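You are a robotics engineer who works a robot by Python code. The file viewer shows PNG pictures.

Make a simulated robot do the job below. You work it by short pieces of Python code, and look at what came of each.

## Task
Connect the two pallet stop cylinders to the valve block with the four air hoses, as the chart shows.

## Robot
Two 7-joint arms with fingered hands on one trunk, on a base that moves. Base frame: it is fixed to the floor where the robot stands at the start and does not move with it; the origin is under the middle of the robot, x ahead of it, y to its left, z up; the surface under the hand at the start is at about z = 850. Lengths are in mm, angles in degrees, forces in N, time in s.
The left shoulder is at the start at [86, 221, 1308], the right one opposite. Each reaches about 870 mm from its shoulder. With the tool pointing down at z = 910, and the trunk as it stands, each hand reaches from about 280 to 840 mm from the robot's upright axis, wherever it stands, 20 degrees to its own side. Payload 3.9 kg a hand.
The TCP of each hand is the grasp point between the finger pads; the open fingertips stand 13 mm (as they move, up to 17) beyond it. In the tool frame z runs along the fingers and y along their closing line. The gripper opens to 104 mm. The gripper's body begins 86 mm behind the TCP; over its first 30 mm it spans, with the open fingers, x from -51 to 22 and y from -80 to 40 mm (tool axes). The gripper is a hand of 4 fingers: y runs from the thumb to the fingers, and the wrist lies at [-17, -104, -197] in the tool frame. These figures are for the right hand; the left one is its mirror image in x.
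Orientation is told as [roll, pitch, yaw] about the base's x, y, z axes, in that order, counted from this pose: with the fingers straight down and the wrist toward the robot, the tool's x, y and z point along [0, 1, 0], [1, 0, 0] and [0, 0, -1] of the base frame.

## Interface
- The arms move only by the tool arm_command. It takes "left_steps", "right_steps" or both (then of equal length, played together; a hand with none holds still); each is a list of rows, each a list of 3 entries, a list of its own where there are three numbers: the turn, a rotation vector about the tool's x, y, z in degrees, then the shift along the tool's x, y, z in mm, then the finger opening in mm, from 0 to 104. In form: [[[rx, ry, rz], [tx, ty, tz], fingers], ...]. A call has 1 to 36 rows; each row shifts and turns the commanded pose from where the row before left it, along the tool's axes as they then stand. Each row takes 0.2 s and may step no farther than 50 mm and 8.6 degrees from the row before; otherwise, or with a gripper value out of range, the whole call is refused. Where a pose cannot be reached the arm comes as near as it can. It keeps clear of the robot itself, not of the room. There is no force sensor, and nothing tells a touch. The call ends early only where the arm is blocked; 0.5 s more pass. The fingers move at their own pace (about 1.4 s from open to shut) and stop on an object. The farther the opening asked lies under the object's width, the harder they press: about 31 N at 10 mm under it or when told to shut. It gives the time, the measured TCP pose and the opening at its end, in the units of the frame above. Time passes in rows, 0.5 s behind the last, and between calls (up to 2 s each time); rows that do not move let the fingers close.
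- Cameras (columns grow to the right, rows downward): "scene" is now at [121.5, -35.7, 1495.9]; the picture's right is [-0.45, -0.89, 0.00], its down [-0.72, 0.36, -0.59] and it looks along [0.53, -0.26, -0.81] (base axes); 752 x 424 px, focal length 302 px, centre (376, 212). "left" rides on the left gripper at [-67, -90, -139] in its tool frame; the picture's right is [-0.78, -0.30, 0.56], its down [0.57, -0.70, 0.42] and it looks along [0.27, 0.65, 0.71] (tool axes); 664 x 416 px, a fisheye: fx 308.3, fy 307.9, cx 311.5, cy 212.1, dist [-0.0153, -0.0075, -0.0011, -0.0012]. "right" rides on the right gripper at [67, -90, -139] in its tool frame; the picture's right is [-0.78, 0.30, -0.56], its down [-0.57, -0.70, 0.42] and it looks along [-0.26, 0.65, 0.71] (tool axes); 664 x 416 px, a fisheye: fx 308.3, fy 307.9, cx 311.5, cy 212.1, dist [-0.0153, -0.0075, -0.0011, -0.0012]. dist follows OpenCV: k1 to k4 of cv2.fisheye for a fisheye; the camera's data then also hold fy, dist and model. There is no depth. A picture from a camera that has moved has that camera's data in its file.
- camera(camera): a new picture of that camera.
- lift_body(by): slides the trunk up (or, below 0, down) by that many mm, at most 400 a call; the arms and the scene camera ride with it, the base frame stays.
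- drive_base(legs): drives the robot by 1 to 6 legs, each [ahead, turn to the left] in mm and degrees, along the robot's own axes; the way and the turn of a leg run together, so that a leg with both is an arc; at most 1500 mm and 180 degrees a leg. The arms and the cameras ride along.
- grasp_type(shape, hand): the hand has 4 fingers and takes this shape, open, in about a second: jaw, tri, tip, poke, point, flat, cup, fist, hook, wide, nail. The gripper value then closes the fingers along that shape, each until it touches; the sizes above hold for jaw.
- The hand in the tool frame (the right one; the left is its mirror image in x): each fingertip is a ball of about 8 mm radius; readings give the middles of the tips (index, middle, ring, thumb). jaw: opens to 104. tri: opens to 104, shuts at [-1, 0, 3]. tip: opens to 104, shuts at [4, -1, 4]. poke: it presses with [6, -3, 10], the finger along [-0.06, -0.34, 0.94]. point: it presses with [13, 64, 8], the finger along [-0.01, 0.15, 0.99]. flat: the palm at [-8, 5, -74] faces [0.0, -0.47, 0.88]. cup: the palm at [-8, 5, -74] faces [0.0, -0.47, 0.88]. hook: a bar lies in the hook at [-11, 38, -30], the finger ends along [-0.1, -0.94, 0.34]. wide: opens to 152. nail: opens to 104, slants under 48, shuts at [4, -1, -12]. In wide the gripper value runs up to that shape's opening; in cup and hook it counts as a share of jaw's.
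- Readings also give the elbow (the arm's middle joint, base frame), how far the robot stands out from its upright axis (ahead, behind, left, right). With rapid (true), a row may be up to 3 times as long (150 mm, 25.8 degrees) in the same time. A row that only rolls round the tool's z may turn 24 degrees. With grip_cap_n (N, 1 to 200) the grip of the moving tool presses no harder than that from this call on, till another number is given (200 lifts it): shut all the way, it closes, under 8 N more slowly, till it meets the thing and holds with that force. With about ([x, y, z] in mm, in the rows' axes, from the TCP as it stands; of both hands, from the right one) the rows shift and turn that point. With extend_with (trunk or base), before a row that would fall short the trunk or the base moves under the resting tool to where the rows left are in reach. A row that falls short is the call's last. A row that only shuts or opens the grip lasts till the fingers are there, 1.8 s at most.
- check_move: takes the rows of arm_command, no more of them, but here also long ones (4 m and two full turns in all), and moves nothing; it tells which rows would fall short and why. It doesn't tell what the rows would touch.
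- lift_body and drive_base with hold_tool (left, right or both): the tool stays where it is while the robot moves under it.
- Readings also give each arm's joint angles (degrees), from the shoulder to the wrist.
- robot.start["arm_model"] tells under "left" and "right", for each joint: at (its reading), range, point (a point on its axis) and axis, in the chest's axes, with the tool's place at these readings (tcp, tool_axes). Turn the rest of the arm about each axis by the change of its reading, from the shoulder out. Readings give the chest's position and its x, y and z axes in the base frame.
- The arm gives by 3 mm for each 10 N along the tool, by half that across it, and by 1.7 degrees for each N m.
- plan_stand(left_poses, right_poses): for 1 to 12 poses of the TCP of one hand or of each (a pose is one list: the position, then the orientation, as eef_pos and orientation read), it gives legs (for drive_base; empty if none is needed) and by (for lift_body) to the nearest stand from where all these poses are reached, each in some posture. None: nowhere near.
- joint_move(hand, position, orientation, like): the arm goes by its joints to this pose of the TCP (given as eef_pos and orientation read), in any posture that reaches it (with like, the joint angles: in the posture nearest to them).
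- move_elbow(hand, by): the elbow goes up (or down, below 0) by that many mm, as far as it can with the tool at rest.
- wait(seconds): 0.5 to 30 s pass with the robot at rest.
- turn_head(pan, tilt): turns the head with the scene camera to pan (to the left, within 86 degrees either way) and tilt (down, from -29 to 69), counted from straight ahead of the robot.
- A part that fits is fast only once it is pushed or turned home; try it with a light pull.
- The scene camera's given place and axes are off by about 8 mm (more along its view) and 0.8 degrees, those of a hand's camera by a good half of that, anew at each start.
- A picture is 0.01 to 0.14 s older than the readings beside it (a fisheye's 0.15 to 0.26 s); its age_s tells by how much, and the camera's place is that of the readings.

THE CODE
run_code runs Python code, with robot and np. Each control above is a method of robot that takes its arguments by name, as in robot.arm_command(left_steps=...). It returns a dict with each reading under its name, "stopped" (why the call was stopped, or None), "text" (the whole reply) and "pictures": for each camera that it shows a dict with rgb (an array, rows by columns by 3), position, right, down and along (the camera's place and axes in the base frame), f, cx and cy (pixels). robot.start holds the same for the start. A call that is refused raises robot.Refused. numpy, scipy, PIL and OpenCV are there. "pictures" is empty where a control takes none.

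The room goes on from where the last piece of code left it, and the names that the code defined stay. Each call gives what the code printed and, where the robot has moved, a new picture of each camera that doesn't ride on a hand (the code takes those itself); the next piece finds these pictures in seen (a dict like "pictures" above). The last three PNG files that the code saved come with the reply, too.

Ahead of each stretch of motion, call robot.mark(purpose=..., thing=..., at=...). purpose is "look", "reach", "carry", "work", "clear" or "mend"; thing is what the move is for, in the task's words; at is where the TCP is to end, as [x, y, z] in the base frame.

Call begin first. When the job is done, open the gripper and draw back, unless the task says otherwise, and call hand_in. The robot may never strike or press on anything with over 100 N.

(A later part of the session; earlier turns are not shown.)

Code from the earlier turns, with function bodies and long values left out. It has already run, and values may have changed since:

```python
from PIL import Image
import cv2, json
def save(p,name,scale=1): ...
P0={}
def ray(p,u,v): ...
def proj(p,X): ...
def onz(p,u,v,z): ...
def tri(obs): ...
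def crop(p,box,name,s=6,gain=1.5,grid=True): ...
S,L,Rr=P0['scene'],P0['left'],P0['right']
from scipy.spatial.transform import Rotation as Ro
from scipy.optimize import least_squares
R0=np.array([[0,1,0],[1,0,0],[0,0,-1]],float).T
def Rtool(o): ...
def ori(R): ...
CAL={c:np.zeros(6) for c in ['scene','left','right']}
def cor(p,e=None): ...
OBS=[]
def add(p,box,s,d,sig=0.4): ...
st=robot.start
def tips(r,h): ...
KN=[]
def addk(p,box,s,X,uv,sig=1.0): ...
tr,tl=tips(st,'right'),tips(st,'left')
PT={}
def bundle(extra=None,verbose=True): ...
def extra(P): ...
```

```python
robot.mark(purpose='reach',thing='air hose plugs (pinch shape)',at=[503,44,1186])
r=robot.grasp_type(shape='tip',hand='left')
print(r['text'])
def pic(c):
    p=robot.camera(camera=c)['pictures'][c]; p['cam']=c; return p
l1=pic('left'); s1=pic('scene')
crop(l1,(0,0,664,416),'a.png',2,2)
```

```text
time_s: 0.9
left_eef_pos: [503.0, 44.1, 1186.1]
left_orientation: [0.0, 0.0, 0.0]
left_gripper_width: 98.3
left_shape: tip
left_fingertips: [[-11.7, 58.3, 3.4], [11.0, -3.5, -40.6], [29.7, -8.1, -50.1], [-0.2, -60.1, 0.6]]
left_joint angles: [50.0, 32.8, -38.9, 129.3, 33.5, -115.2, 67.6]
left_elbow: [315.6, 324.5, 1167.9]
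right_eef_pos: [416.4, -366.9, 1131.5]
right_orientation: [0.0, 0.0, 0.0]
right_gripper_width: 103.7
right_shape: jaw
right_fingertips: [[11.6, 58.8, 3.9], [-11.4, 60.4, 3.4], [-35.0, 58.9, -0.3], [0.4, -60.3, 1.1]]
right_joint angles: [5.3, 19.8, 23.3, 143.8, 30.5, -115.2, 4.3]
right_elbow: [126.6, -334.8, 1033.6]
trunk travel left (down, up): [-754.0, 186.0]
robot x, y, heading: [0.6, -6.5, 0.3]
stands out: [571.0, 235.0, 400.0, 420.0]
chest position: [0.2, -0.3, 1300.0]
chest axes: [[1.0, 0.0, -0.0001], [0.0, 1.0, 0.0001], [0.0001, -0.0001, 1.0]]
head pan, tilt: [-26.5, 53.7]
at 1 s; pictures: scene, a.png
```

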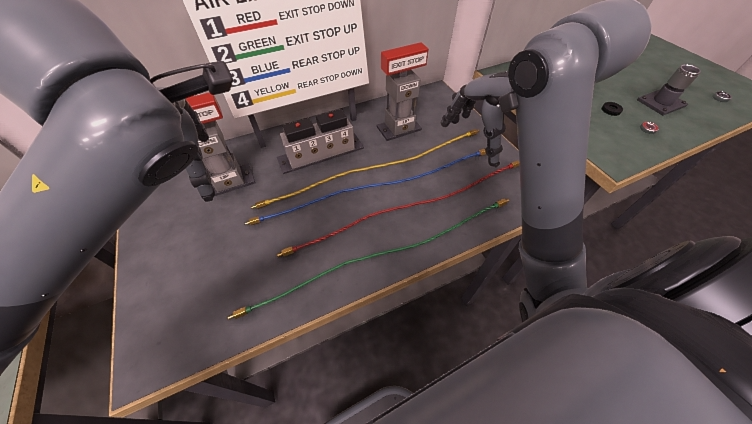

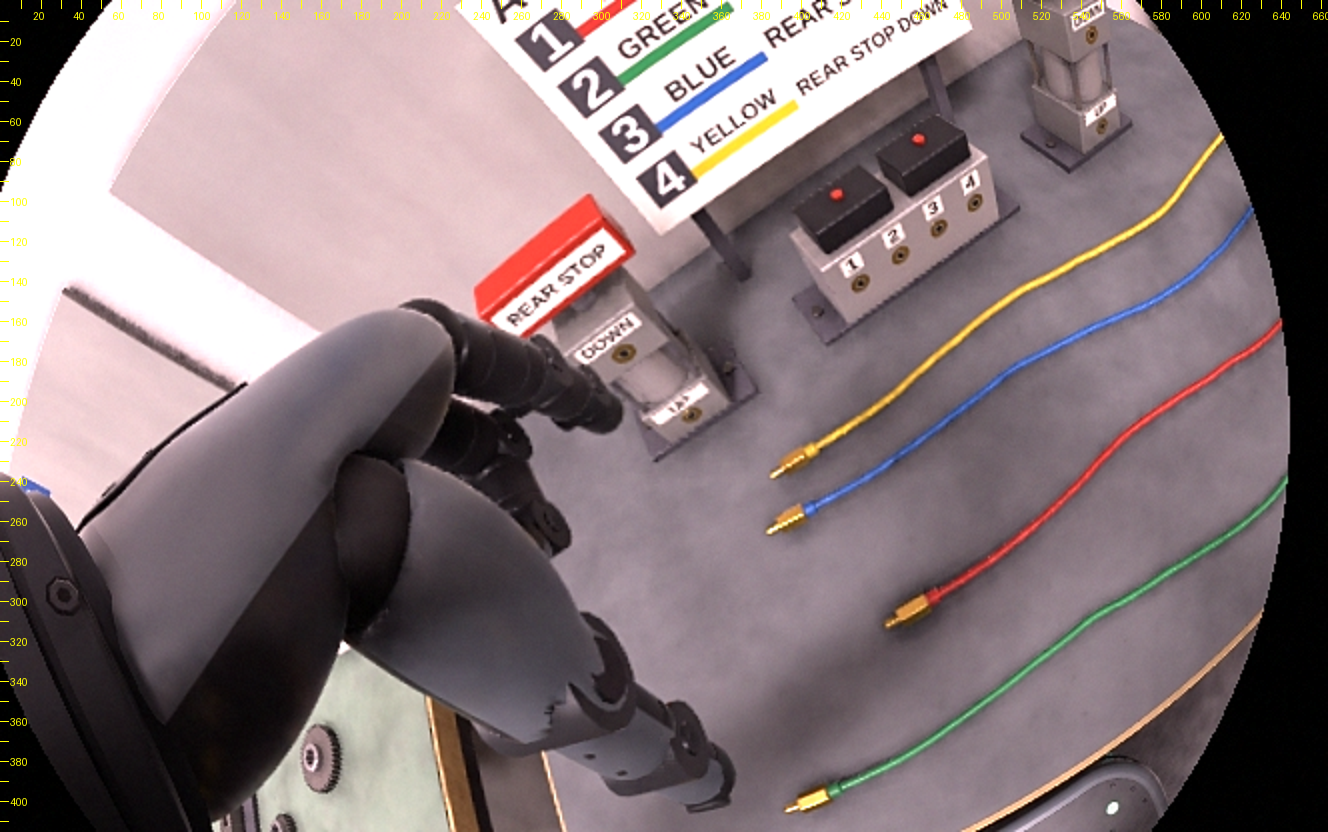

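```python
AM=robot.start['arm_model']
def fk(h,q,full=False):
    m=AM[h]; R=np.eye(3); t=np.zeros(3); pts=[]; axs=[]
    for i in range(7):
        a=np.array(m['axis'][i]); a/=np.linalg.norm(a); p=np.array(m['point'][i])
        pts.append(R@p+t); axs.append(R@a)
        Ri=Ro.from_rotvec(a*np.radians(q[i]-m['at'][i])).as_matrix()
        t=R@(p-Ri@p)+t; R=R@Ri
    P=R@np.array(m['tcp'])+t; Rt=R@np.array(m['tool_axes']).T
    return (P,Rt,np.array(pts),np.array(axs)) if full else (P,Rt)
def Rz(a): return Ro.from_euler('z',a,degrees=True).as_matrix()
def ik(h,P,R,stand,q0,w=0.02):
    # stand=(x,y,heading,chest z)
    B=Rz(stand[2]); Pc=B.T@(np.array(P)-[stand[0],stand[1],stand[3]]); Rc=B.T@R
    lo,hi=np.array(AM[h]['range']).T
    q0=np.clip(q0,lo+.5,hi-.5)
    def f(q):
        p,r=fk(h,q)
        return np.concatenate([p-Pc,Ro.from_matrix(r@Rc.T).as_rotvec()*300,w*(q-q0),0.3*np.maximum(0,12-(q-lo)),0.3*np.maximum(0,12-(hi-q))])
    s=least_squares(f,q0,bounds=(lo,hi),max_nfev=60)
    e=np.linalg.norm(s.fun[:6])
    return s.x,e,min((s.x-lo).min(),(hi-s.x).min())
def Rgrip(h,az,a,roll=0,pitch=0):
    # plug points along azimuth az; fingers lean by a toward the plug's tip; roll about the plug
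    d=np.array([1,0,0.]);up=np.array([0,0,1.]);a=np.radians(a)
    z=np.sin(a)*d-np.cos(a)*up; xf=np.cos(a)*d+np.sin(a)*up
    x=xf if h=='right' else -xf
    R=np.array([x,np.cross(z,x),z]).T
    return Rz(az)@Ro.from_euler('y',-pitch,degrees=True).as_matrix()@Ro.from_euler('x',roll,degrees=True).as_matrix()@R
Sc=cor(S);Lc=cor(L);Rc_=cor(Rr)
for n,uv in dict(FL=(110,412),F2=(520,226),BL=(117,232),BR=(442,81),R2=(519,151),nFL=(612,188),nBL=(474,74),nFR=(750,117),lt=(22,345),lt2=(12,410)).items(): print(n,onz(Sc,*uv,854))
for z in (150,250,300):
    print('base',z,onz(Rc_,76,375,z),onz(Rc_,20,297,z),onz(Lc,575,382,z),onz(Sc,395,387,z))
print(tri([(Rc_,52,365),(Lc,556.5,404)]))
print('legs',onz(Sc,468,302,0),onz(Sc,274,401,0),onz(Sc,614,226,0))
```

```text
FL [361.9 365.  854. ]
F2 [ 330.4 -538.8  854. ]
BL [770.1 351.5 854. ]
BR [ 955.  -734.7  854. ]
R2 [ 535.9 -724.3  854. ]
nFL [ 310.2 -845.4  854. ]
nBL [ 938.4 -869.9  854. ]
nFR [  310.9 -1507.8   854. ]
lt [563.8 519.3 854. ]
lt2 [443.6 518.1 854. ]
base 150 [ 157.9 -190.8  150. ] [246.6 122.7 150. ] [ 148.1 -222.1  150. ] [ 216.9 -158.4  150. ]
base 250 [ 172.8 -200.7  250. ] [253.6  84.8 250. ] [ 171.4 -205.3  250. ] [ 210.  -149.3  250. ]
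base 300 [ 180.3 -205.7  300. ] [257.2  65.8 300. ] [ 183.1 -196.9  300. ] [ 206.6 -144.8  300. ]
(array([ 148.1, -119.9,  255.6]), [1.0, 1.0])
legs [ 382.6 -674.1    0. ] [412.9 302.    0. ] [  358.  -1704.9     0. ]
at 1 s; pictures: none, as the robot has not moved
```

```python
qR=np.array(st['right_joint angles']);qL=np.array(st['left_joint angles'])
A=32
posesR=dict(pG=([430,125,861],88,0),pR=([523,-5,861],88,0),pB=([644,42,861],84,0),pY=([688,16,861],88,0),
 ru=([760,72,885],-2,0),rd=([760,72,998],-2,0),v1=([753,-124,902],-2,0),v2=([751,-170,902],-2,0))
posesL=dict(pG=([406,-540,861],-92,0),pR=([497,-670,861],-92,0),pB=([600,-550,861],-92,0),pY=([670,-550,861],-92,0),
 eu=([740,-456,885],-2,0),ed=([740,-456,998],-2,0),v3=([750,-215,902],-2,0),v4=([748,-261,902],-2,0))
qn=np.array([40,25,-10,80,20,-60,20.])
def tryall(h,poses,stand,A=A,rl=0):
    out=[]
    for k,(P,az,roll) in poses.items():
        if k[0]!='p': roll=rl*(1 if h=='right' else -1)
        best=None
        for q0 in [qR,qL,qn,np.array([60,30,-40,70,60,-70,-40.]),np.array([60,30,-40,70,-20,-70,90.])]:
            q,e,m=ik(h,P,Rgrip(h,az,A,roll),stand,q0)
            if best is None or e-0.05*m<best[1]-0.05*best[2]: best=(q,e,m)
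            if e<1 and m>10: break
        q,e,m=best
        el=fk(h,q,True)[2][3]+[0,0,stand[3]]
        print(' ',k,np.round(q).astype(int),'err %.0f m %.0f'%(e,m),'elbow',np.round(el))
for stand in [(0,0,0,1200),(100,0,0,1200),(100,0,20,1200),(100,150,0,1200)]:
    print(stand);tryall('right',posesR,stand)
```

```text
(0, 0, 0, 1200)
  pG [-11  -9 -49 112 -20 -64  53] err 0 m 14 elbow [  35. -156.  919.]
  pR [ -3 -11 -22 113   1 -69  29] err 0 m 12 elbow [  84. -157.  917.]
  pB [ 22 -11 -16  85   1 -60  41] err 0 m 12 elbow [ 198. -150.  947.]
  pY [ 31 -11  -5  75   8 -60  29] err 0 m 12 elbow [ 238. -148.  970.]
  ru [  88  -16 -127   21   88  -76  164] err 51 m 7 elbow [ 320.  -56. 1143.]
  rd [  98  -13 -118   21   88  -84  157] err 34 m 10 elbow [ 326.  -49. 1192.]
  v1 [ 55  -3 -26  41 -22 -89 137] err 0 m 20 elbow [ 322. -154. 1051.]
  v2 [ 50   1 -22  49 -25 -88 132] err 0 m 24 elbow [ 313. -179. 1031.]
(100, 0, 0, 1200)
  pG [-24   2 -63 122 -32 -62  62] err 0 m 22 elbow [ -37. -199.  929.]
  pR [-22  -4 -35 129  -5 -67  33] err 0 m 15 elbow [ -14. -181.  924.]
  pB [  2 -11 -27 105  -6 -65  42] err 0 m 12 elbow [ 107. -154.  920.]
  pY [ 11 -11 -17  99   3 -66  32] err 0 m 12 elbow [ 149. -156.  928.]
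  ru [ 69 -15 -67  32  18 -99 163] err 0 m 8 elbow [ 309.  -72. 1092.]
  rd [  69  -15  -43   43   -4 -112  150] err 0 m 3 elbow [ 316.  -75. 1102.]
  v1 [  32   -5  -25   74  -37 -101  129] err 0 m 14 elbow [ 244. -170.  969.]
  v2 [ 29  -1 -22  80 -37 -98 124] err 0 m 17 elbow [ 233. -190.  958.]
(100, 0, 20, 1200)
  pG [-34   8 -54 132 -40 -59  73] err 0 m 12 elbow [ -86. -225.  951.]
  pR [-39 -11 -23 141  -5 -62  27] err 0 m 3 elbow [ -79. -143.  960.]
  pB [-10 -11 -12 121  -7 -66  39] err 0 m 12 elbow [  51. -162.  917.]
  pY [ -1 -11   1 116   3 -70  27] err 0 m 12 elbow [  97. -168.  916.]
  ru [  37  -12  -12   61  -47 -105  141] err 0 m 10 elbow [ 256. -135.  988.]
  rd [ 105   36 -112   91   85  -97 -166] err 0 m 6 elbow [ 366. -260. 1305.]
  v1 [  16    3   -8   94  -43 -103  122] err 0 m 12 elbow [ 183. -229.  931.]
  v2 [  13    7   -5   99  -40 -101  119] err 0 m 14 elbow [ 166. -251.  926.]
(100, 150, 0, 1200)
  pG [-51 -11 -44 142  -8 -61  13] err 0 m 2 elbow [-124. -123. 1000.]
  pR [ 20  90 -69 134 -11 -23 126] err 0 m 10 elbow [ 125. -509. 1183.]
  pB [  0  -9  -6 116  10 -73  20] err 0 m 14 elbow [  98. -173.  915.]
  pY [ 10  -6   2 106  19 -75  15] err 0 m 17 elbow [ 149. -191.  922.]
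  ru [  37   -8  -28   64  -35 -100  135] err 0 m 15 elbow [ 257. -148.  984.]
  rd [  43  -14  -18   71  -44 -107  121] err 0 m 8 elbow [ 272. -118. 1009.]
  v1 [ 24   4 -12  86 -35 -92 115] err 0 m 23 elbow [ 219. -227.  947.]
  v2 [ 22   6  -7  87 -34 -88 110] err 0 m 27 elbow [ 213. -241.  945.]
at 1 s; pictures: none, as the robot has not moved
```

```python
robot.mark(purpose='reach',thing='air hose plugs (pinch shape)',at=[416,-367,1131])
r=robot.grasp_type(shape='tip',hand='right')
print(r['right_fingertips'],r['right_gripper_width'])
r1=pic('right'); s1=pic('scene')
crop(r1,(240,100,560,416),'a.png',4,2)
crop(s1,(430,60,550,180),'b.png',8,2)
Rt=Rtool(r['right_orientation']);T=np.array(r['right_eef_pos'])
def intool(p,u,v,T,Rt):
    o,d=ray(cor(p),u,v); return Rt.T@(o-T),Rt.T@d
for stand in [(80,10,12,1270),(120,15,15,1270),(120,15,15,1300)]:
    print(stand);tryall('right',posesR,stand,30,10)
print(robot.plan_stand(right_poses=[list(P)+list(ori(Rgrip('right',az,30,0))) for P,az,_ in posesR.values()]))
```

```text
[[12.0, 57.2, 3.2], [-10.8, -3.5, -41.4], [-30.1, -7.8, -50.8], [0.4, -60.3, 1.1]] 98.1
(80, 10, 12, 1270)
  pG [-36  -3 -48 118 -35 -47  58] err 0 m 20 elbow [ -82. -172. 1024.]
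  pR [-30 -11 -20 125  -2 -56  22] err 0 m 12 elbow [ -43. -151. 1010.]
  pB [ -4 -11 -13 104  -6 -56  36] err 0 m 12 elbow [  79. -161.  986.]
  pY [  5 -11  -3  98   3 -59  24] err 0 m 12 elbow [ 123. -165.  990.]
  ru [ 44 -10 -24  46 -25 -93 152] err 0 m 13 elbow [ 277. -134. 1077.]
  rd [  47  -12  -16   59  -32 -105  141] err 0 m 10 elbow [ 285. -123. 1089.]
  v1 [ 21   0  -9  81 -33 -91 128] err 0 m 23 elbow [ 204. -208. 1010.]
  v2 [ 18   1  -4  84 -33 -89 123] err 0 m 24 elbow [ 191. -220. 1004.]
(120, 15, 15, 1270)
  pG [-44   1 -51 121 -42 -43  65] err 0 m 22 elbow [-120. -187. 1047.]
  pR [-42 -11 -23 132  -2 -52  20] err 0 m 12 elbow [ -91. -141. 1037.]
  pB [-14 -11 -16 112  -8 -56  36] err 0 m 12 elbow [  31. -159.  989.]
  pY [ -5 -11  -5 108   3 -60  24] err 0 m 12 elbow [  75. -166.  985.]
  ru [ 31  -9 -22  63 -33 -98 149] err 0 m 14 elbow [ 234. -148. 1037.]
  rd [  94   36 -105   94   74  -91 -161] err 0 m 11 elbow [ 373. -276. 1322.]
  v1 [ 11  -1  -8  93 -37 -93 125] err 0 m 22 elbow [ 157. -209.  992.]
  v2 [  9  -1  -2  96 -36 -90 120] err 0 m 22 elbow [ 144. -216.  989.]
(120, 15, 15, 1300)
  pG [-54 -11 -47 116 -39 -33  49] err 0 m 12 elbow [-131. -120. 1107.]
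  pR [-42 -11 -21 127   0 -47  19] err 0 m 12 elbow [ -89. -142. 1066.]
  pB [-15 -11 -15 108  -7 -51  35] err 0 m 12 elbow [  29. -159. 1019.]
  pY [ -6 -11  -4 104   4 -55  23] err 0 m 12 elbow [  73. -166. 1015.]
  ru [ 31  -9 -23  59 -32 -95 152] err 0 m 14 elbow [ 233. -149. 1067.]
  rd [  89   34 -104   92   71  -90 -161] err 0 m 11 elbow [ 375. -274. 1327.]
  v1 [ 10  -1  -8  89 -37 -89 128] err 0 m 22 elbow [ 151. -209. 1020.]
  v2 [  7  -1  -3  92 -36 -86 122] err 0 m 22 elbow [ 138. -216. 1017.]
{'stopped': None, 'text': 'legs: [[0.0, 56.3], [270.4, 0.0], [0.0, -56.3]]\nby: 0.0', 'legs': [[0.0, 56.3], [270.4, 0.0], [0.0, -56.3]], 'by': 0.0, 'pictures': {}}
at 2 s; pictures: scene, a.png, b.png
```

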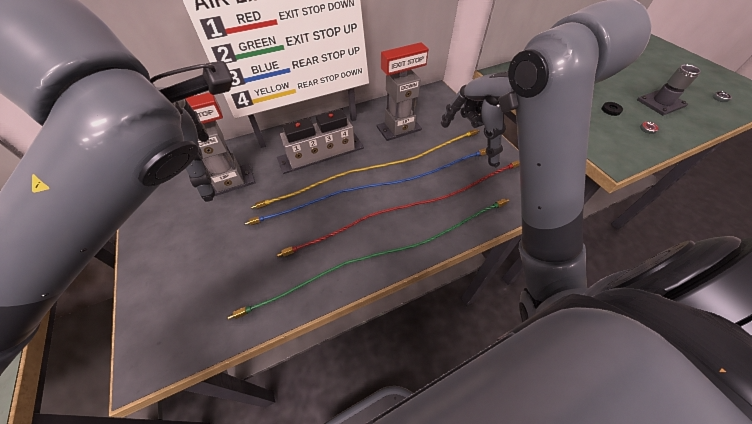

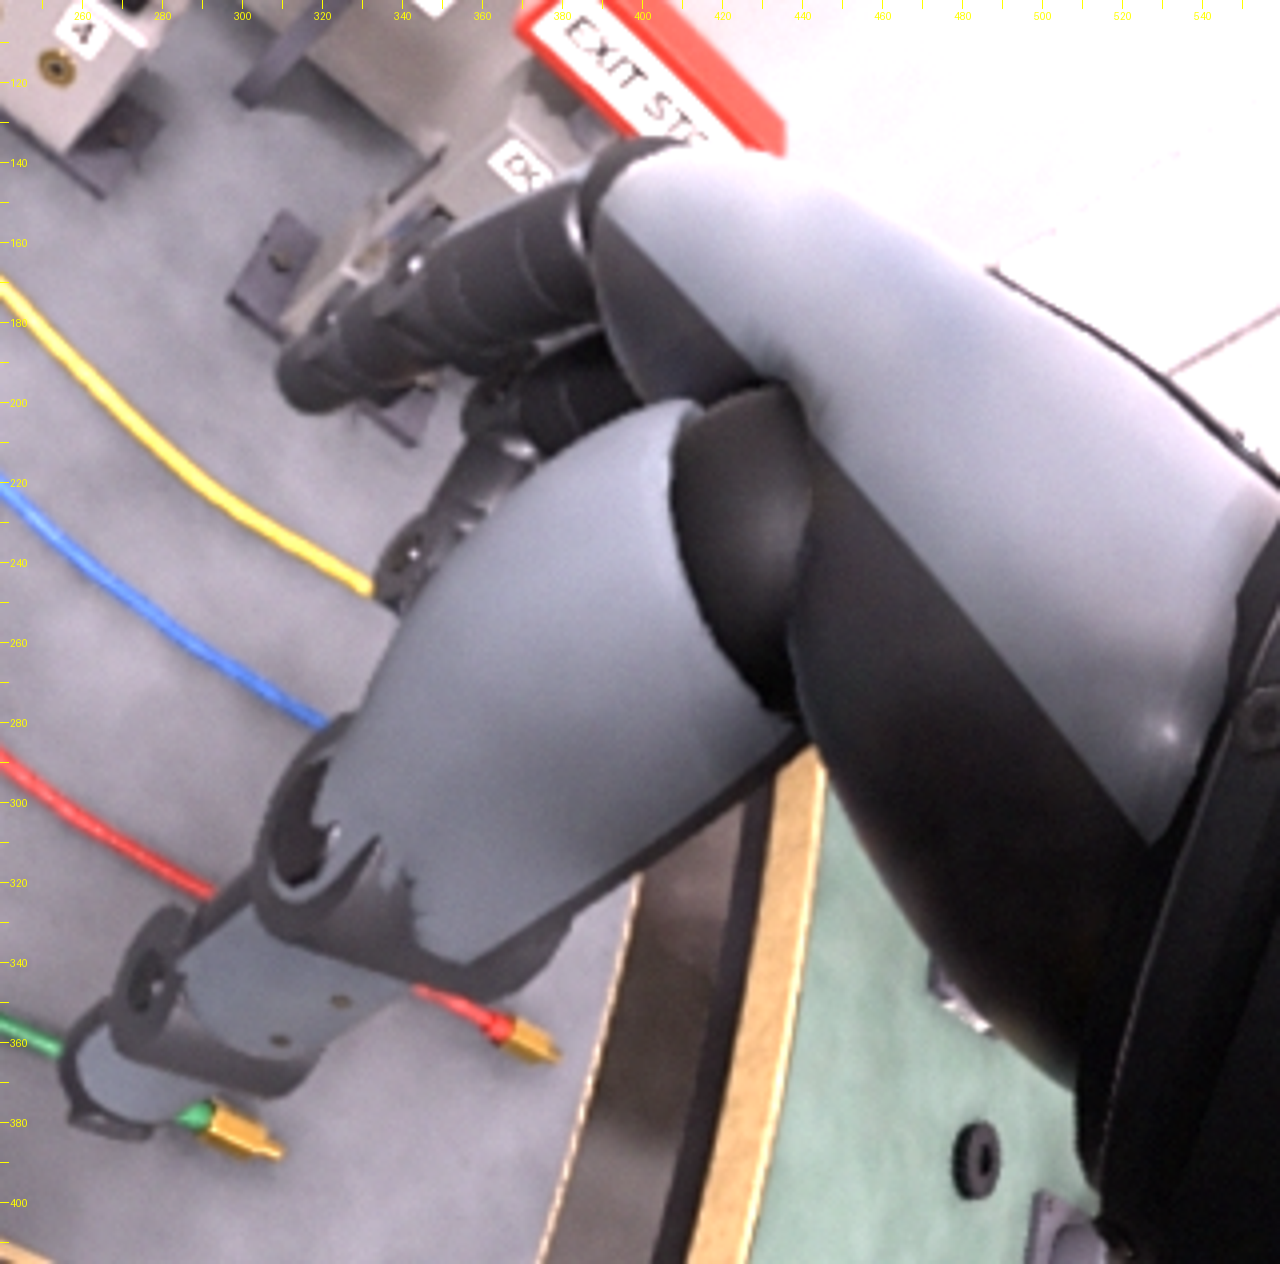

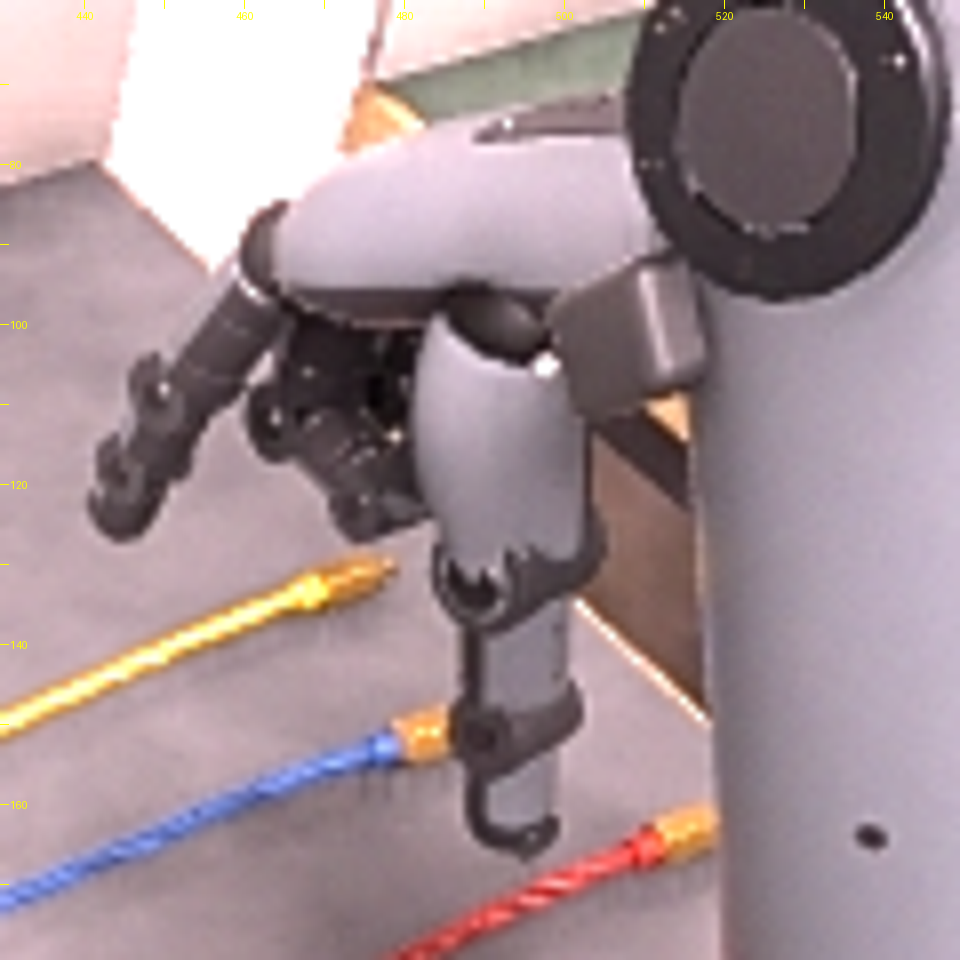

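```python
robot.mark(purpose='reach',thing='left plug ends of the air hoses',at=[617,-232,1131])
r=robot.drive_base(legs=[[121,15]])
print(r['text'])
S2,L2,R2=pic('scene'),pic('left'),pic('right')
for p in (S2,L2,R2): print({k:v for k,v in p.items() if k!='rgb'})
from PIL import ImageDraw
def overlay(p,name,s=2,box=None,gain=1.6,names=None,extra=None):
    box=box or (0,0,p['rgb'].shape[1],p['rgb'].shape[0])
    im=crop(p,box,None,s,gain); d=ImageDraw.Draw(im); q=cor(p)
    D={k:PT[k] for k in (names if names is not None else PT)}
    if extra: D.update(extra)
    for k,X in D.items():
        if (np.array(X)-q['position'])@q['along']<=0: continue
        u,v=proj(q,X); x,y=(u-box[0]+.5)*s,(v-box[1]+.5)*s
        d.ellipse([x-2,y-2,x+2,y+2],outline=(0,255,255)); d.text((x+5,y+3),k,fill=(0,255,255))
    im.save(name)
overlay(S2,'a.png');overlay(L2,'b.png');overlay(R2,'c.png')
```

```text
time_s: 3.5
left_eef_pos: [593.3, 190.7, 1185.0]
left_orientation: [0.0, 0.0, 15.1]
left_gripper_width: 98.2
left_shape: tip
left_fingertips: [[-11.7, 58.3, 3.4], [10.8, -3.4, -45.6], [30.5, -6.8, -53.6], [-0.2, -60.1, 0.6]]
left_joint angles: [50.0, 32.7, -38.9, 129.3, 33.5, -115.2, 67.6]
left_elbow: [341.0, 412.4, 1166.2]
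right_eef_pos: [617.2, -229.7, 1131.3]
right_orientation: [0.1, 0.1, 15.1]
right_gripper_width: 98.0
right_shape: tip
right_fingertips: [[12.0, 57.2, 3.2], [-11.4, -2.6, -44.5], [-30.0, -7.5, -53.8], [0.4, -60.3, 1.1]]
right_joint angles: [5.2, 19.8, 23.3, 143.8, 30.5, -115.1, 4.2]
right_elbow: [326.0, -271.5, 1036.8]
trunk travel left (down, up): [-754.0, 186.0]
robot x, y, heading: [117.0, 12.5, 15.1]
stands out: [573.0, 241.0, 400.0, 419.0]
chest position: [120.3, 17.8, 1301.7]
chest axes: [[0.9653, 0.2612, -0.0015], [-0.2612, 0.9653, -0.0006], [0.0013, 0.001, 1.0]]
head pan, tilt: [-26.5, 53.7]
{'position': array([ 247.2,   14.4, 1495.7]), 'right': array([-0.2, -1. ,  0. ]), 'down': array([-0.8,  0.2, -0.6]), 'along': array([ 0.6, -0.1, -0.8]), 'f': 302.4, 'cx': 376.0, 'cy': 212.0, 'age_s': 0.033, 'cam': 'scene'}
{'position': array([ 526. ,  103.1, 1324.3]), 'right': array([-0.1, -0.8, -0.6]), 'down': array([-0.8,  0.4, -0.4]), 'along': array([ 0.6,  0.4, -0.7]), 'f': 308.3, 'cx': 311.5, 'cy': 212.1, 'fy': 307.9, 'dist': array([-0., -0., -0., -0.]), 'model': 'fisheye', 'age_s': 0.18, 'cam': 'left'}
{'position': array([ 513.6, -186.5, 1270.9]), 'right': array([ 0.5, -0.7,  0.6]), 'down': array([-0.5, -0.7, -0.4]), 'along': array([ 0.7, -0.1, -0.7]), 'f': 308.3, 'cx': 311.5, 'cy': 212.1, 'fy': 307.9, 'dist': array([-0., -0., -0., -0.]), 'model': 'fisheye', 'age_s': 0.23, 'cam': 'right'}
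at 4 s; pictures: scene, a.png, b.png, c.png
```

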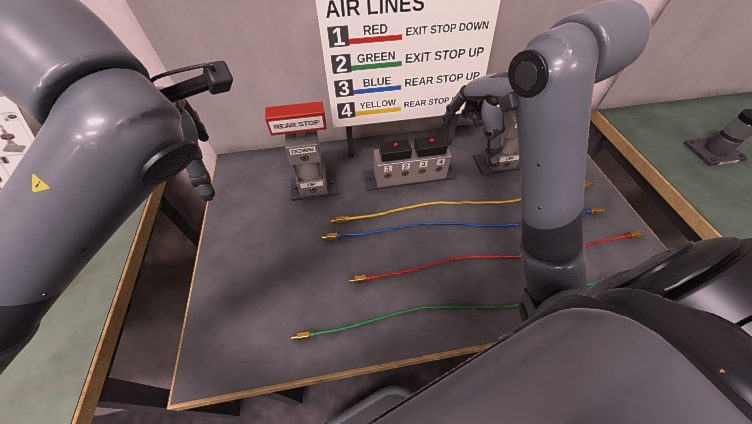

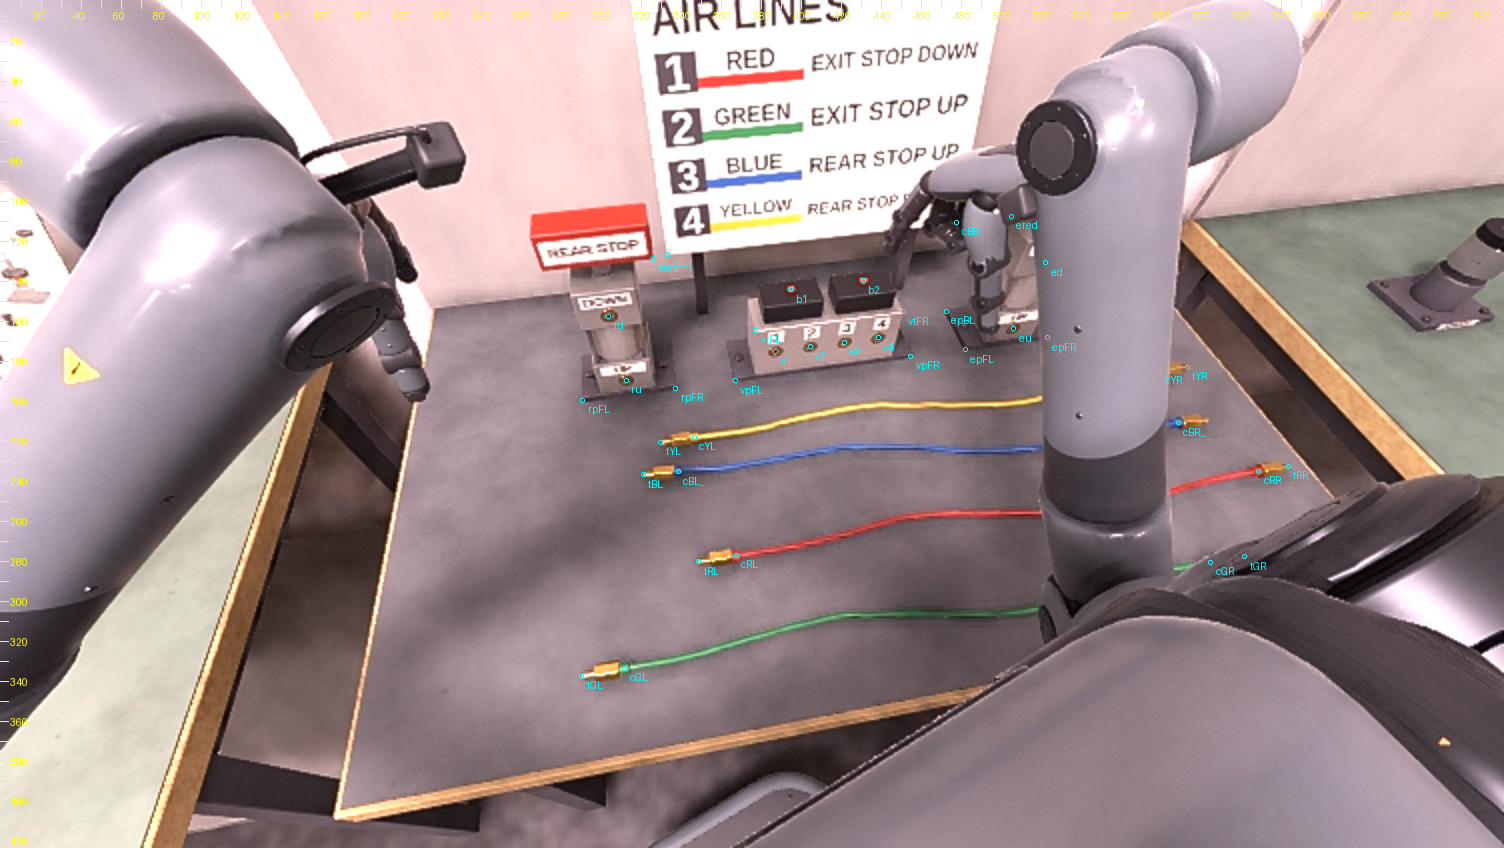

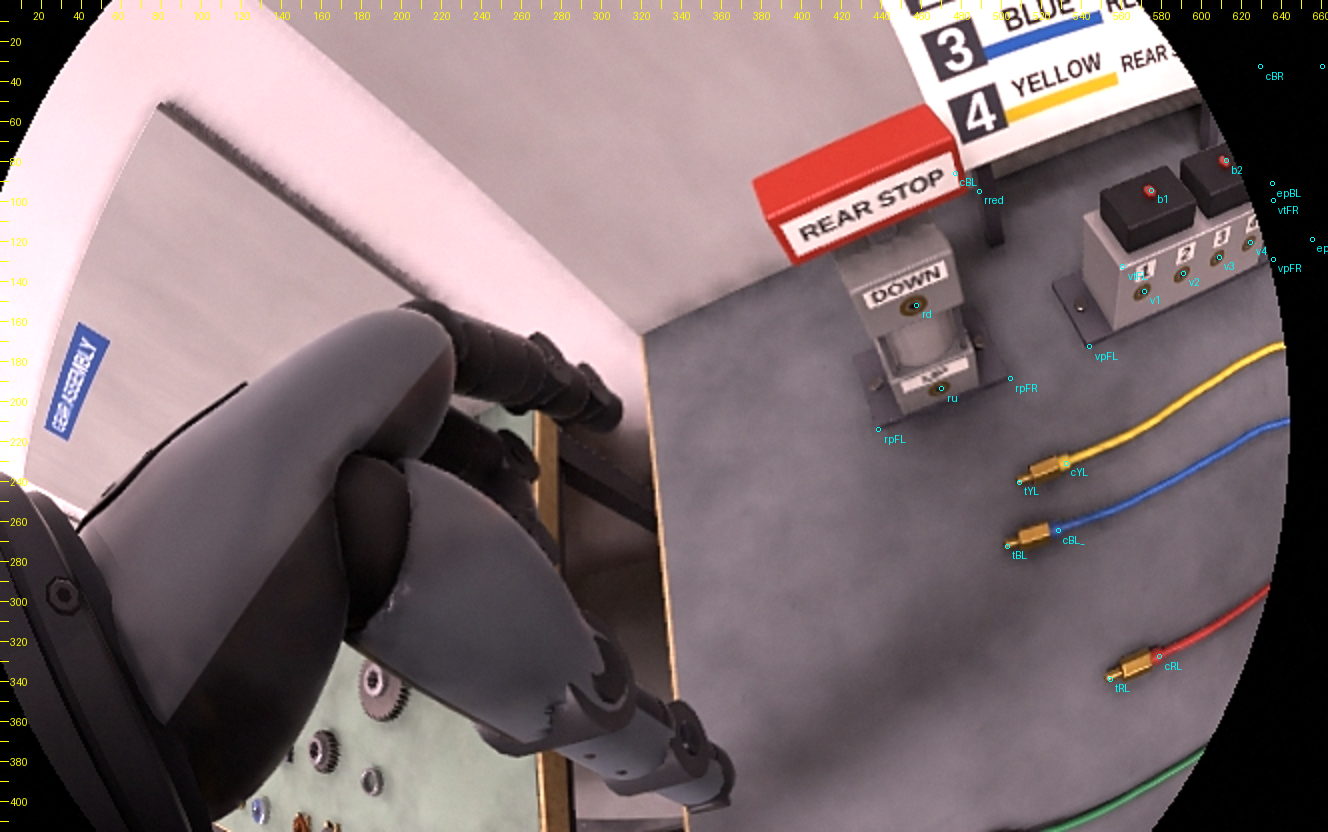

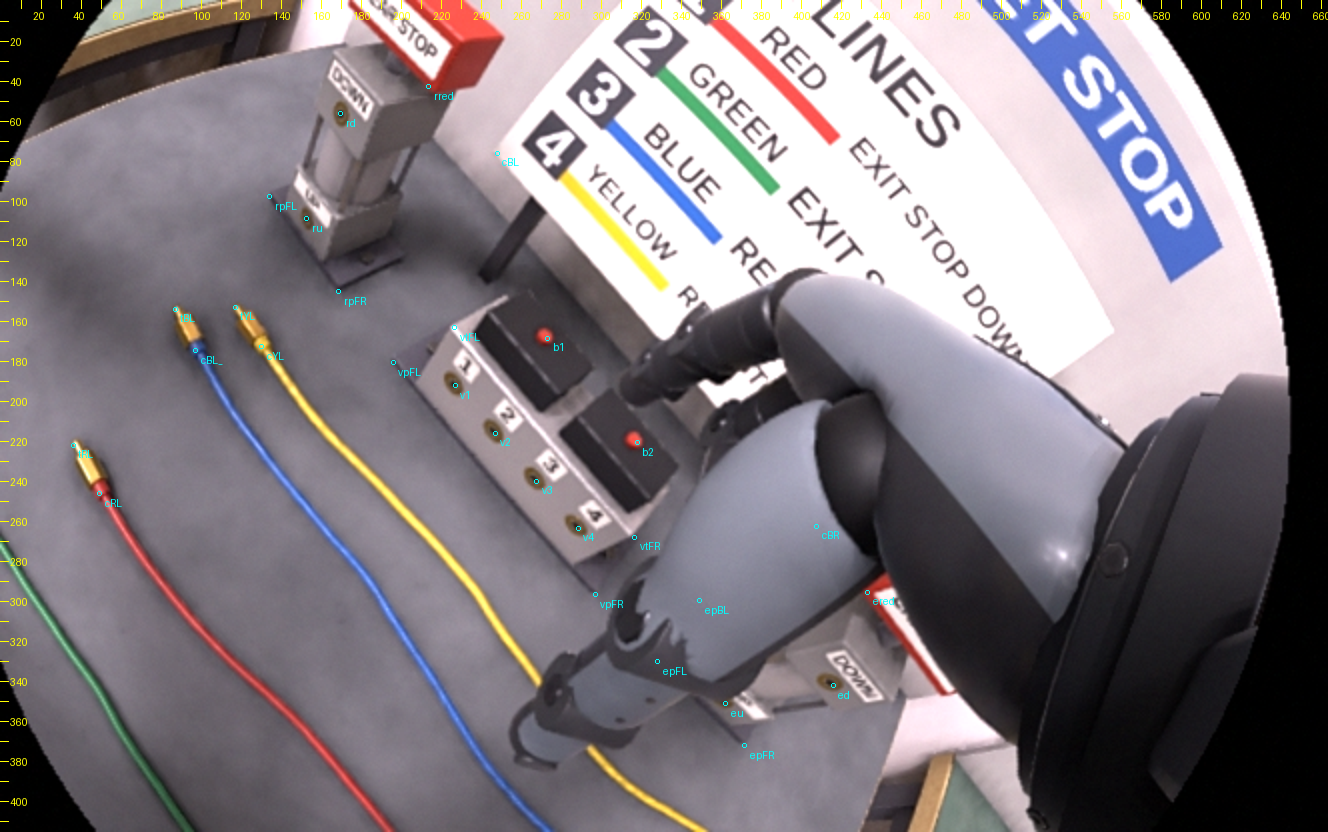

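```python
from scipy.ndimage import map_coordinates, gaussian_filter
NAZ=dict(v1=-2.15,v2=-2.15,v3=-2.15,v4=-2.15,ru=-2.15,rd=-2.15,eu=-2.15,ed=-2.15)
def rectify(p,X,az,half=16,res=0.25):
    q=cor(p); g=np.arange(-half,half+res/2,res)
    ey=Rz(az)@[0,-1,0]; ez=np.array([0,0,-1.])
    W=np.array(X)+g[None,:,None]*ey+g[:,None,None]*ez
    uv=proj(q,W)
    im=np.stack([map_coordinates(p['rgb'][...,c].astype(float),[uv[...,1],uv[...,0]],order=3,mode='nearest') for c in range(3)],-1)
    return im,g,ey,ez
def findport(p,k,rad=9.0,search=6):
    X=PT[k].copy()
    im,g,ey,ez=rectify(p,X,NAZ[k],half=20)
    br=(im[...,0]+im[...,1])/2-im[...,2]; lum=im.mean(-1)
    f=br/(lum+8)
    rr=np.hypot(*np.meshgrid(np.arange(-12,12.01,.25),np.arange(-12,12.01,.25)))
    T=np.where(rr<3.2,0.3,np.where(rr<rad,1.0,0.0)); T=gaussian_filter(T,3); M=(rr<11.5).astype(np.float32)
    T2=gaussian_filter(np.where(rr<3.0,0.0,np.where(rr<rad,0.55,1.0)),3)
    outs=[]
    for F,TT in ((f,T),(lum,T2)):
        c=cv2.matchTemplate(F.astype(np.float32),TT.astype(np.float32),cv2.TM_CCOEFF_NORMED,mask=M)
        n=c.shape[0]//2; yy,xx=np.mgrid[:c.shape[0],:c.shape[1]]
        c[np.hypot(yy-n,xx-n)*.25>search]=-1
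        j,i=np.unravel_index(np.argmax(c),c.shape)
        outs.append(((i-n)*.25,(j-n)*.25,c[j,i]))
    o=np.array(outs); d=o[:,:2].mean(0)
    uv=proj(cor(p),X+d[0]*ey+d[1]*ez)
    return uv,o,im
def addports(p,ks,sig=0.25,show=None):
    ims=[]
    for k in ks:
        uv,o,im=findport(p,k)
        ok=o[:,2].min()>0.6 and np.abs(o[0,:2]-o[1,:2]).max()<1.6
        print(p['cam'],k,np.round(o,2).tolist(),ok)
        if ok:
            OBS[:]=[x for x in OBS if not(x[0] is p and x[1]==k)]
            OBS.append((p,k,uv[0],uv[1],sig))
        ims.append(np.clip(im*1.8,0,255).astype(np.uint8))
    if show: Image.fromarray(np.hstack(ims)).save(show)
PE={}
def cor(p,e=None,pe=None):
    e=CAL[p['cam']] if e is None else e
    pe=PE.get(id(p),np.zeros(6)) if pe is None else pe
    R=np.array([p['right'],p['down'],p['along']],float).T
    U,_,Vt=np.linalg.svd(R);R=U@Vt
    q=dict(p); q['position']=np.array(p['position'])+R@e[:3]+pe[:3]
    R2=Ro.from_rotvec(np.radians(pe[3:])).as_matrix()@R@Ro.from_rotvec(np.radians(e[3:])).as_matrix()
    q['right'],q['down'],q['along']=R2.T
    return q
def bundle(extra=None,verbose=True):
    from scipy.sparse import lil_matrix
    names=sorted({o[1] for o in OBS}); pics={id(o[0]):o[0] for o in OBS+KN}; ids=list(pics)
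    for n in names:
        if n not in PT:
            ob=[(cor(p),u,v) for p,k,u,v,s in OBS if k==n]
            PT[n]=tri(ob)[0] if len(ob)>1 else onz(*ob[0],860)
    cams=['scene','left','right']; ni={n:i for i,n in enumerate(names)}; o1=18+3*len(names)
    x0=np.concatenate([CAL[c] for c in cams]+[PT[n] for n in names]+[PE.get(i,np.zeros(6)) for i in ids])
    G=[]
    for i in ids:
        ob=[o for o in OBS if id(o[0])==i]; kn=[o for o in KN if id(o[0])==i]
        G.append((pics[i],[ni[o[1]] for o in ob],np.array([o[1] for o in kn]).reshape(-1,3),np.array([o[2:4] for o in ob+kn]),np.array([o[4] for o in ob+kn])[:,None],[o[1] for o in ob]+['kn']*len(kn)))
    cache={}
    def f(x):
        E={c:x[6*i:6*i+6] for i,c in enumerate(cams)}; Pa=x[18:o1].reshape(-1,3); r=[]
        for j,(p,ix,kn,uv,s,_) in enumerate(G):
            pe=x[o1+6*j:o1+6*j+6]; X=np.vstack([Pa[ix],kn]); key=(j,E[p['cam']].tobytes(),pe.tobytes(),X.tobytes())
            if key not in cache: cache[key]=((proj(cor(p,E[p['cam']],pe),X)-uv)/s).ravel()
            r.append(cache[key])
        r+=[E['scene']/[5,5,8,.5,.5,.5],E['left']/[3,3,4,.35,.35,.35],E['right']/[3,3,4,.35,.35,.35]]
        r.append((x[o1:].reshape(-1,6)/[.7,.7,.7,.07,.07,.07]).ravel())
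        if extra: r.append(np.array(extra({n:Pa[i] for n,i in ni.items()})))
        return np.concatenate(r)
    sol=least_squares(f,x0,loss='soft_l1',f_scale=2,x_scale='jac',max_nfev=15)
    x=sol.x
    for i,c in enumerate(cams): CAL[c]=x[6*i:6*i+6]
    for n,i in ni.items(): PT[n]=x[18+3*i:21+3*i]
    for j,i in enumerate(ids): PE[i]=x[o1+6*j:o1+6*j+6]
    if verbose:
        print('cost %.1f'%sol.cost,len(sol.fun))
        for c in cams: print(c,np.round(CAL[c],2).tolist())
        n=0
        for j,(p,ix,kn,uv,s,nm) in enumerate(G):
            e=sol.fun[n:n+2*len(nm)].reshape(-1,2); n+=2*len(nm)
            for a,k,ss in zip(e,nm,s):
                if np.abs(a).max()>2.5: print('res',j,p['cam'],k,a*ss)
    return sol
OBS[:]=[o for o in OBS if o[1] not in ('rred','ered')]
for k in ('rred','ered'): PT.pop(k,None)
addports(S2,['v1','v2','v3','v4','ru','rd'])
addports(L2,['v1','v2','v3','ru','rd'])
addports(R2,['v1','v2','v3','v4','ru','rd','ed'],show='a.png')
sol=bundle(extra)
for k in ['v1','v2','v3','v4','ru','rd','eu','ed','cGL','tGL']: print(k,PT[k])
crop(S2,(280,320,330,350),'b.png',16,1.5)
```

```text
scene v1 [[-0.25, 1.0, 0.48], [0.25, 0.75, 0.84]] False
scene v2 [[0.5, 0.25, 0.66], [0.25, 0.75, 0.88]] True
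scene v3 [[0.5, 1.0, 0.68], [0.5, 0.75, 0.79]] True
scene v4 [[-0.5, 0.5, 0.55], [0.0, 0.75, 0.9]] False
scene ru [[0.25, 0.5, 0.56], [0.5, 1.5, 0.61]] False
scene rd [[0.5, 0.0, 0.49], [0.5, 0.5, 0.77]] False
left v1 [[-2.75, -0.5, 0.79], [-2.5, -0.25, 0.89]] True
left v2 [[-2.5, 0.0, 0.75], [-2.5, 0.25, 0.88]] True
left v3 [[-2.75, -0.25, 0.73], [-2.25, 0.25, 0.87]] True
left ru [[-2.0, -1.5, 0.8], [-2.0, -0.75, 0.91]] True
left rd [[-2.25, -0.75, 0.81], [-2.0, -0.5, 0.88]] True
right v1 [[-2.0, 0.0, 0.88], [-1.75, 0.0, 0.94]] True
right v2 [[-2.0, 0.0, 0.89], [-2.0, 0.0, 0.95]] True
right v3 [[-2.5, -0.25, 0.91], [-2.25, 0.0, 0.95]] True
right v4 [[-2.75, 0.0, 0.9], [-2.5, 0.25, 0.95]] True
right ru [[0.25, -0.5, 0.83], [0.25, 0.0, 0.92]] True
right rd [[0.75, -0.25, 0.9], [0.5, 0.0, 0.95]] True
right ed [[-4.25, 0.5, 0.89], [-3.75, 0.5, 0.95]] True
cost 28.0 300
scene [-0.51, 4.46, 12.64, -0.48, 0.09, 0.53]
left [-0.86, -6.63, 5.76, -0.23, 0.14, 0.18]
right [2.53, 3.35, 0.13, -0.02, -0.05, -0.29]
v1 [ 773.  -123.4  898.9]
v2 [ 771.4 -169.5  898.9]
v3 [ 769.7 -215.5  898.9]
v4 [ 768.1 -261.8  898.9]
ru [780.6  73.2 880.2]
rd [780.6  73.2 994.3]
eu [ 761.8 -459.1  880.2]
ed [ 761.8 -459.2  994.3]
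cGL [429.  108.7 857.6]
tGL [430.3 150.6 857.7]
at 4 s; pictures: a.png, b.png
```

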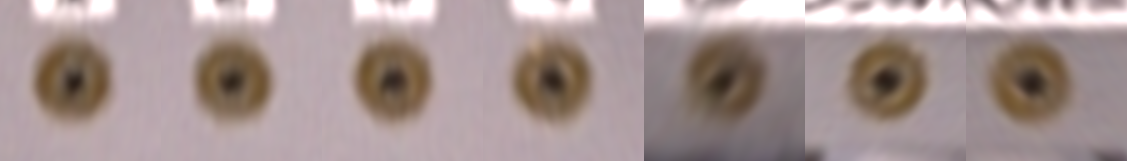

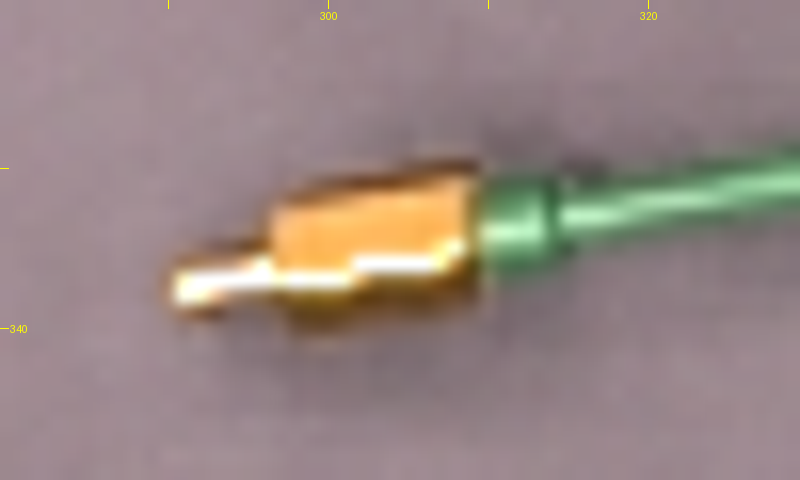

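```python
G={'right':np.array([4,-1,3.5]),'left':np.array([-4,-1,3.5])}
last=r
CMD={h:(np.array(r[h+'_eef_pos']),Rtool(r[h+'_orientation'])) for h in ('left','right')}
CMD['left']=(np.array([593.3,190.7,1186.0]),Rtool([0,0,15.1])); CMD['right']=(np.array([617.2,-229.7,1131.4]),Rtool([0,0,15.1]))
OPEN={'left':104,'right':104}
def pose(h,Pg,az,a=30,roll=0,pitch=0):
    R=Rgrip(h,az,a,roll,pitch); return (np.array(Pg,float)-R@G[h],R)
def dense(wps,m=400):
    # smooth curve through poses
    from scipy.interpolate import CubicSpline, PchipInterpolator
    from scipy.spatial.transform import Slerp
    P=np.array([w[0] for w in wps]); Rs=Ro.from_matrix([w[1] for w in wps])
    d=np.array([max(np.linalg.norm(P[i+1]-P[i])/50,np.degrees((Rs[i].inv()*Rs[i+1]).magnitude())/8.6,1e-3) for i in range(len(P)-1)])
    t=np.r_[0,np.cumsum(d)]; tt=np.linspace(0,t[-1],m)
    Pp=PchipInterpolator(t,P)(tt) if len(P)>2 else P[0]+np.outer(tt/t[-1],P[1]-P[0])
    Rr_=Slerp(t,Rs)(tt)
    ds=np.maximum(np.linalg.norm(np.diff(Pp,axis=0),axis=1)/50,np.degrees((Rr_[:-1].inv()*Rr_[1:]).magnitude())/8.6)+1e-9
    s=np.r_[0,np.cumsum(ds)]
    return s,Pp,Rr_
def ease(n):
    v=np.ones(n); k=min(3,n//2)
    for i in range(k): v[i]=v[n-1-i]=(i+1)/(k+1)
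    return np.cumsum(v)/v.sum(), v.max()/v.sum()
def nrows(wps,speed=0.85):
    s,_,_=dense(wps); n=1
    while ease(n)[1]*s[-1]>speed: n+=1
    return n
def mkrows(wps,n,g0,g1):
    from scipy.spatial.transform import Slerp
    s,Pp,Rr_=dense(wps); u=ease(n)[0]; ss=np.clip(u*s[-1],0,s[-1])
    Ps=np.stack([np.interp(ss,s,Pp[:,i]) for i in range(3)],1); Rs=Slerp(s,Rr_)(ss).as_matrix()
    P,R=wps[0]; rows=[]
    for i in range(n):
        rows.append([np.degrees(Ro.from_matrix(R.T@Rs[i]).as_rotvec()).tolist(),(R.T@(Ps[i]-P)).tolist(),float(g1)])
        P,R=Ps[i],Rs[i]
    return rows
def plan(speed=0.85,n=None,grip=None,**hands):
    W={h:[CMD[h]]+list(w) for h,w in hands.items()}
    n=n or max(nrows(w,speed) for w in W.values()); grip=grip or {}
    return {h+'_steps':mkrows(w,n,OPEN[h],grip.get(h,OPEN[h])) for h,w in W.items()}
def report(r,hs=('right','left')):
    for h in hs:
        P=np.array(r[h+'_eef_pos']);R=Rtool(r[h+'_orientation'])
        print(h,P,'dP',P-CMD[h][0],'dR',np.round(np.degrees(Ro.from_matrix(R@CMD[h][1].T).as_rotvec()),2).tolist(),'w',r[h+'_gripper_width'],'q',r[h+'_joint angles'],'elb',r[h+'_elbow'])
        print('   tips',r[h+'_fingertips'][0],r[h+'_fingertips'][3])
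    print('t',r['time_s'],'stopped',r['stopped'],'chest',r['chest position'])
def move(speed=0.85,n=None,grip=None,cap=None,**hands):
    global last
    kw=plan(speed,n,grip,**hands)
    if cap: kw['grip_cap_n']=cap
    r=robot.arm_command(**kw); last=r
    for h,w in hands.items():
        CMD[h]=w[-1]
        if grip and h in grip: OPEN[h]=grip[h]
    report(r,list(hands)); 
    if r['stopped']: print(r['text'])
    return r
def check(h,wps,g=40):
    P,R=CMD[h]; rows=[]
    for P2,R2_ in wps:
        rows.append([np.degrees(Ro.from_matrix(R.T@R2_).as_rotvec()).tolist(),(R.T@(P2-P)).tolist(),g]); P,R=P2,R2_
    print(robot.check_move(**{h+'_steps':rows})['text'])
leftpark=(np.array([450,470,1150.]),Rtool([0,0,5]))
check('left',[leftpark])
check('right',[pose('right',[430,122,930],88),pose('right',[430,122,859],88),pose('right',[450,100,920],80),pose('right',[700,-167,920],-2),pose('right',[755,-169,899],-2)])
```

```text
every row is in reach
left fingertips at the last pose, as now bent (base frame): [[509.0, 462.0, 1147.0], [446.0, 480.0, 1196.0], [440.0, 498.0, 1204.0], [390.0, 464.0, 1149.0]]
right hand would fall short: row 1, 2, 3, 4 (row 1: joint 4, 6 at its end (1 is at the shoulder); short by 439.0 mm and 35.0 degrees; another posture of the arm reaches the last pose; with extend_with the robot looks for a place from which the rows are in reach)
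right fingertips at the last pose, as now bent (base frame): [[758.0, -228.0, 904.0], [717.0, -166.0, 934.0], [696.0, -161.0, 932.0], [751.0, -110.0, 900.0]]
at 4 s; pictures: scene
```

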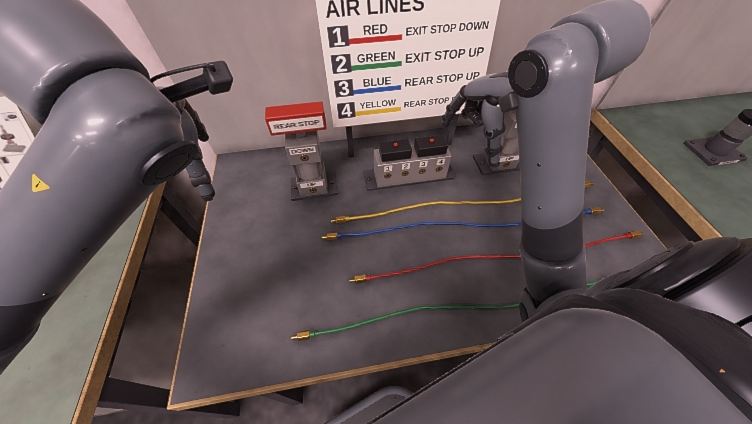

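```python
for via in ([620,-150,1000],[660,-120,1020],[600,-200,980]):
  for az in (100,80):
    print(via,az)
    check('right',[pose('right',via,az,20),pose('right',[540,40,950],90),pose('right',[470,100,935],88),pose('right',[430,122,930],88),pose('right',[430,122,859],88)])
```

```text
[620, -150, 1000] 100
every row is in reach
right fingertips at the last pose, as now bent (base frame): [[488.0, 126.0, 864.0], [425.0, 84.0, 894.0], [421.0, 64.0, 892.0], [369.0, 119.0, 860.0]]
[620, -150, 1000] 80
every row is in reach
right fingertips at the last pose, as now bent (base frame): [[488.0, 126.0, 864.0], [425.0, 85.0, 894.0], [421.0, 64.0, 892.0], [369.0, 119.0, 860.0]]
[660, -120, 1020] 100
every row is in reach
right fingertips at the last pose, as now bent (base frame): [[488.0, 126.0, 864.0], [425.0, 85.0, 894.0], [421.0, 64.0, 892.0], [369.0, 119.0, 860.0]]
[660, -120, 1020] 80
every row is in reach
right fingertips at the last pose, as now bent (base frame): [[488.0, 126.0, 864.0], [425.0, 85.0, 894.0], [421.0, 64.0, 892.0], [369.0, 119.0, 860.0]]
[600, -200, 980] 100
every row is in reach
right fingertips at the last pose, as now bent (base frame): [[488.0, 126.0, 864.0], [425.0, 85.0, 894.0], [421.0, 64.0, 892.0], [369.0, 119.0, 860.0]]
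[600, -200, 980] 80
every row is in reach
right fingertips at the last pose, as now bent (base frame): [[488.0, 126.0, 864.0], [425.0, 84.0, 894.0], [421.0, 64.0, 892.0], [369.0, 119.0, 860.0]]
at 4 s; pictures: scene
```

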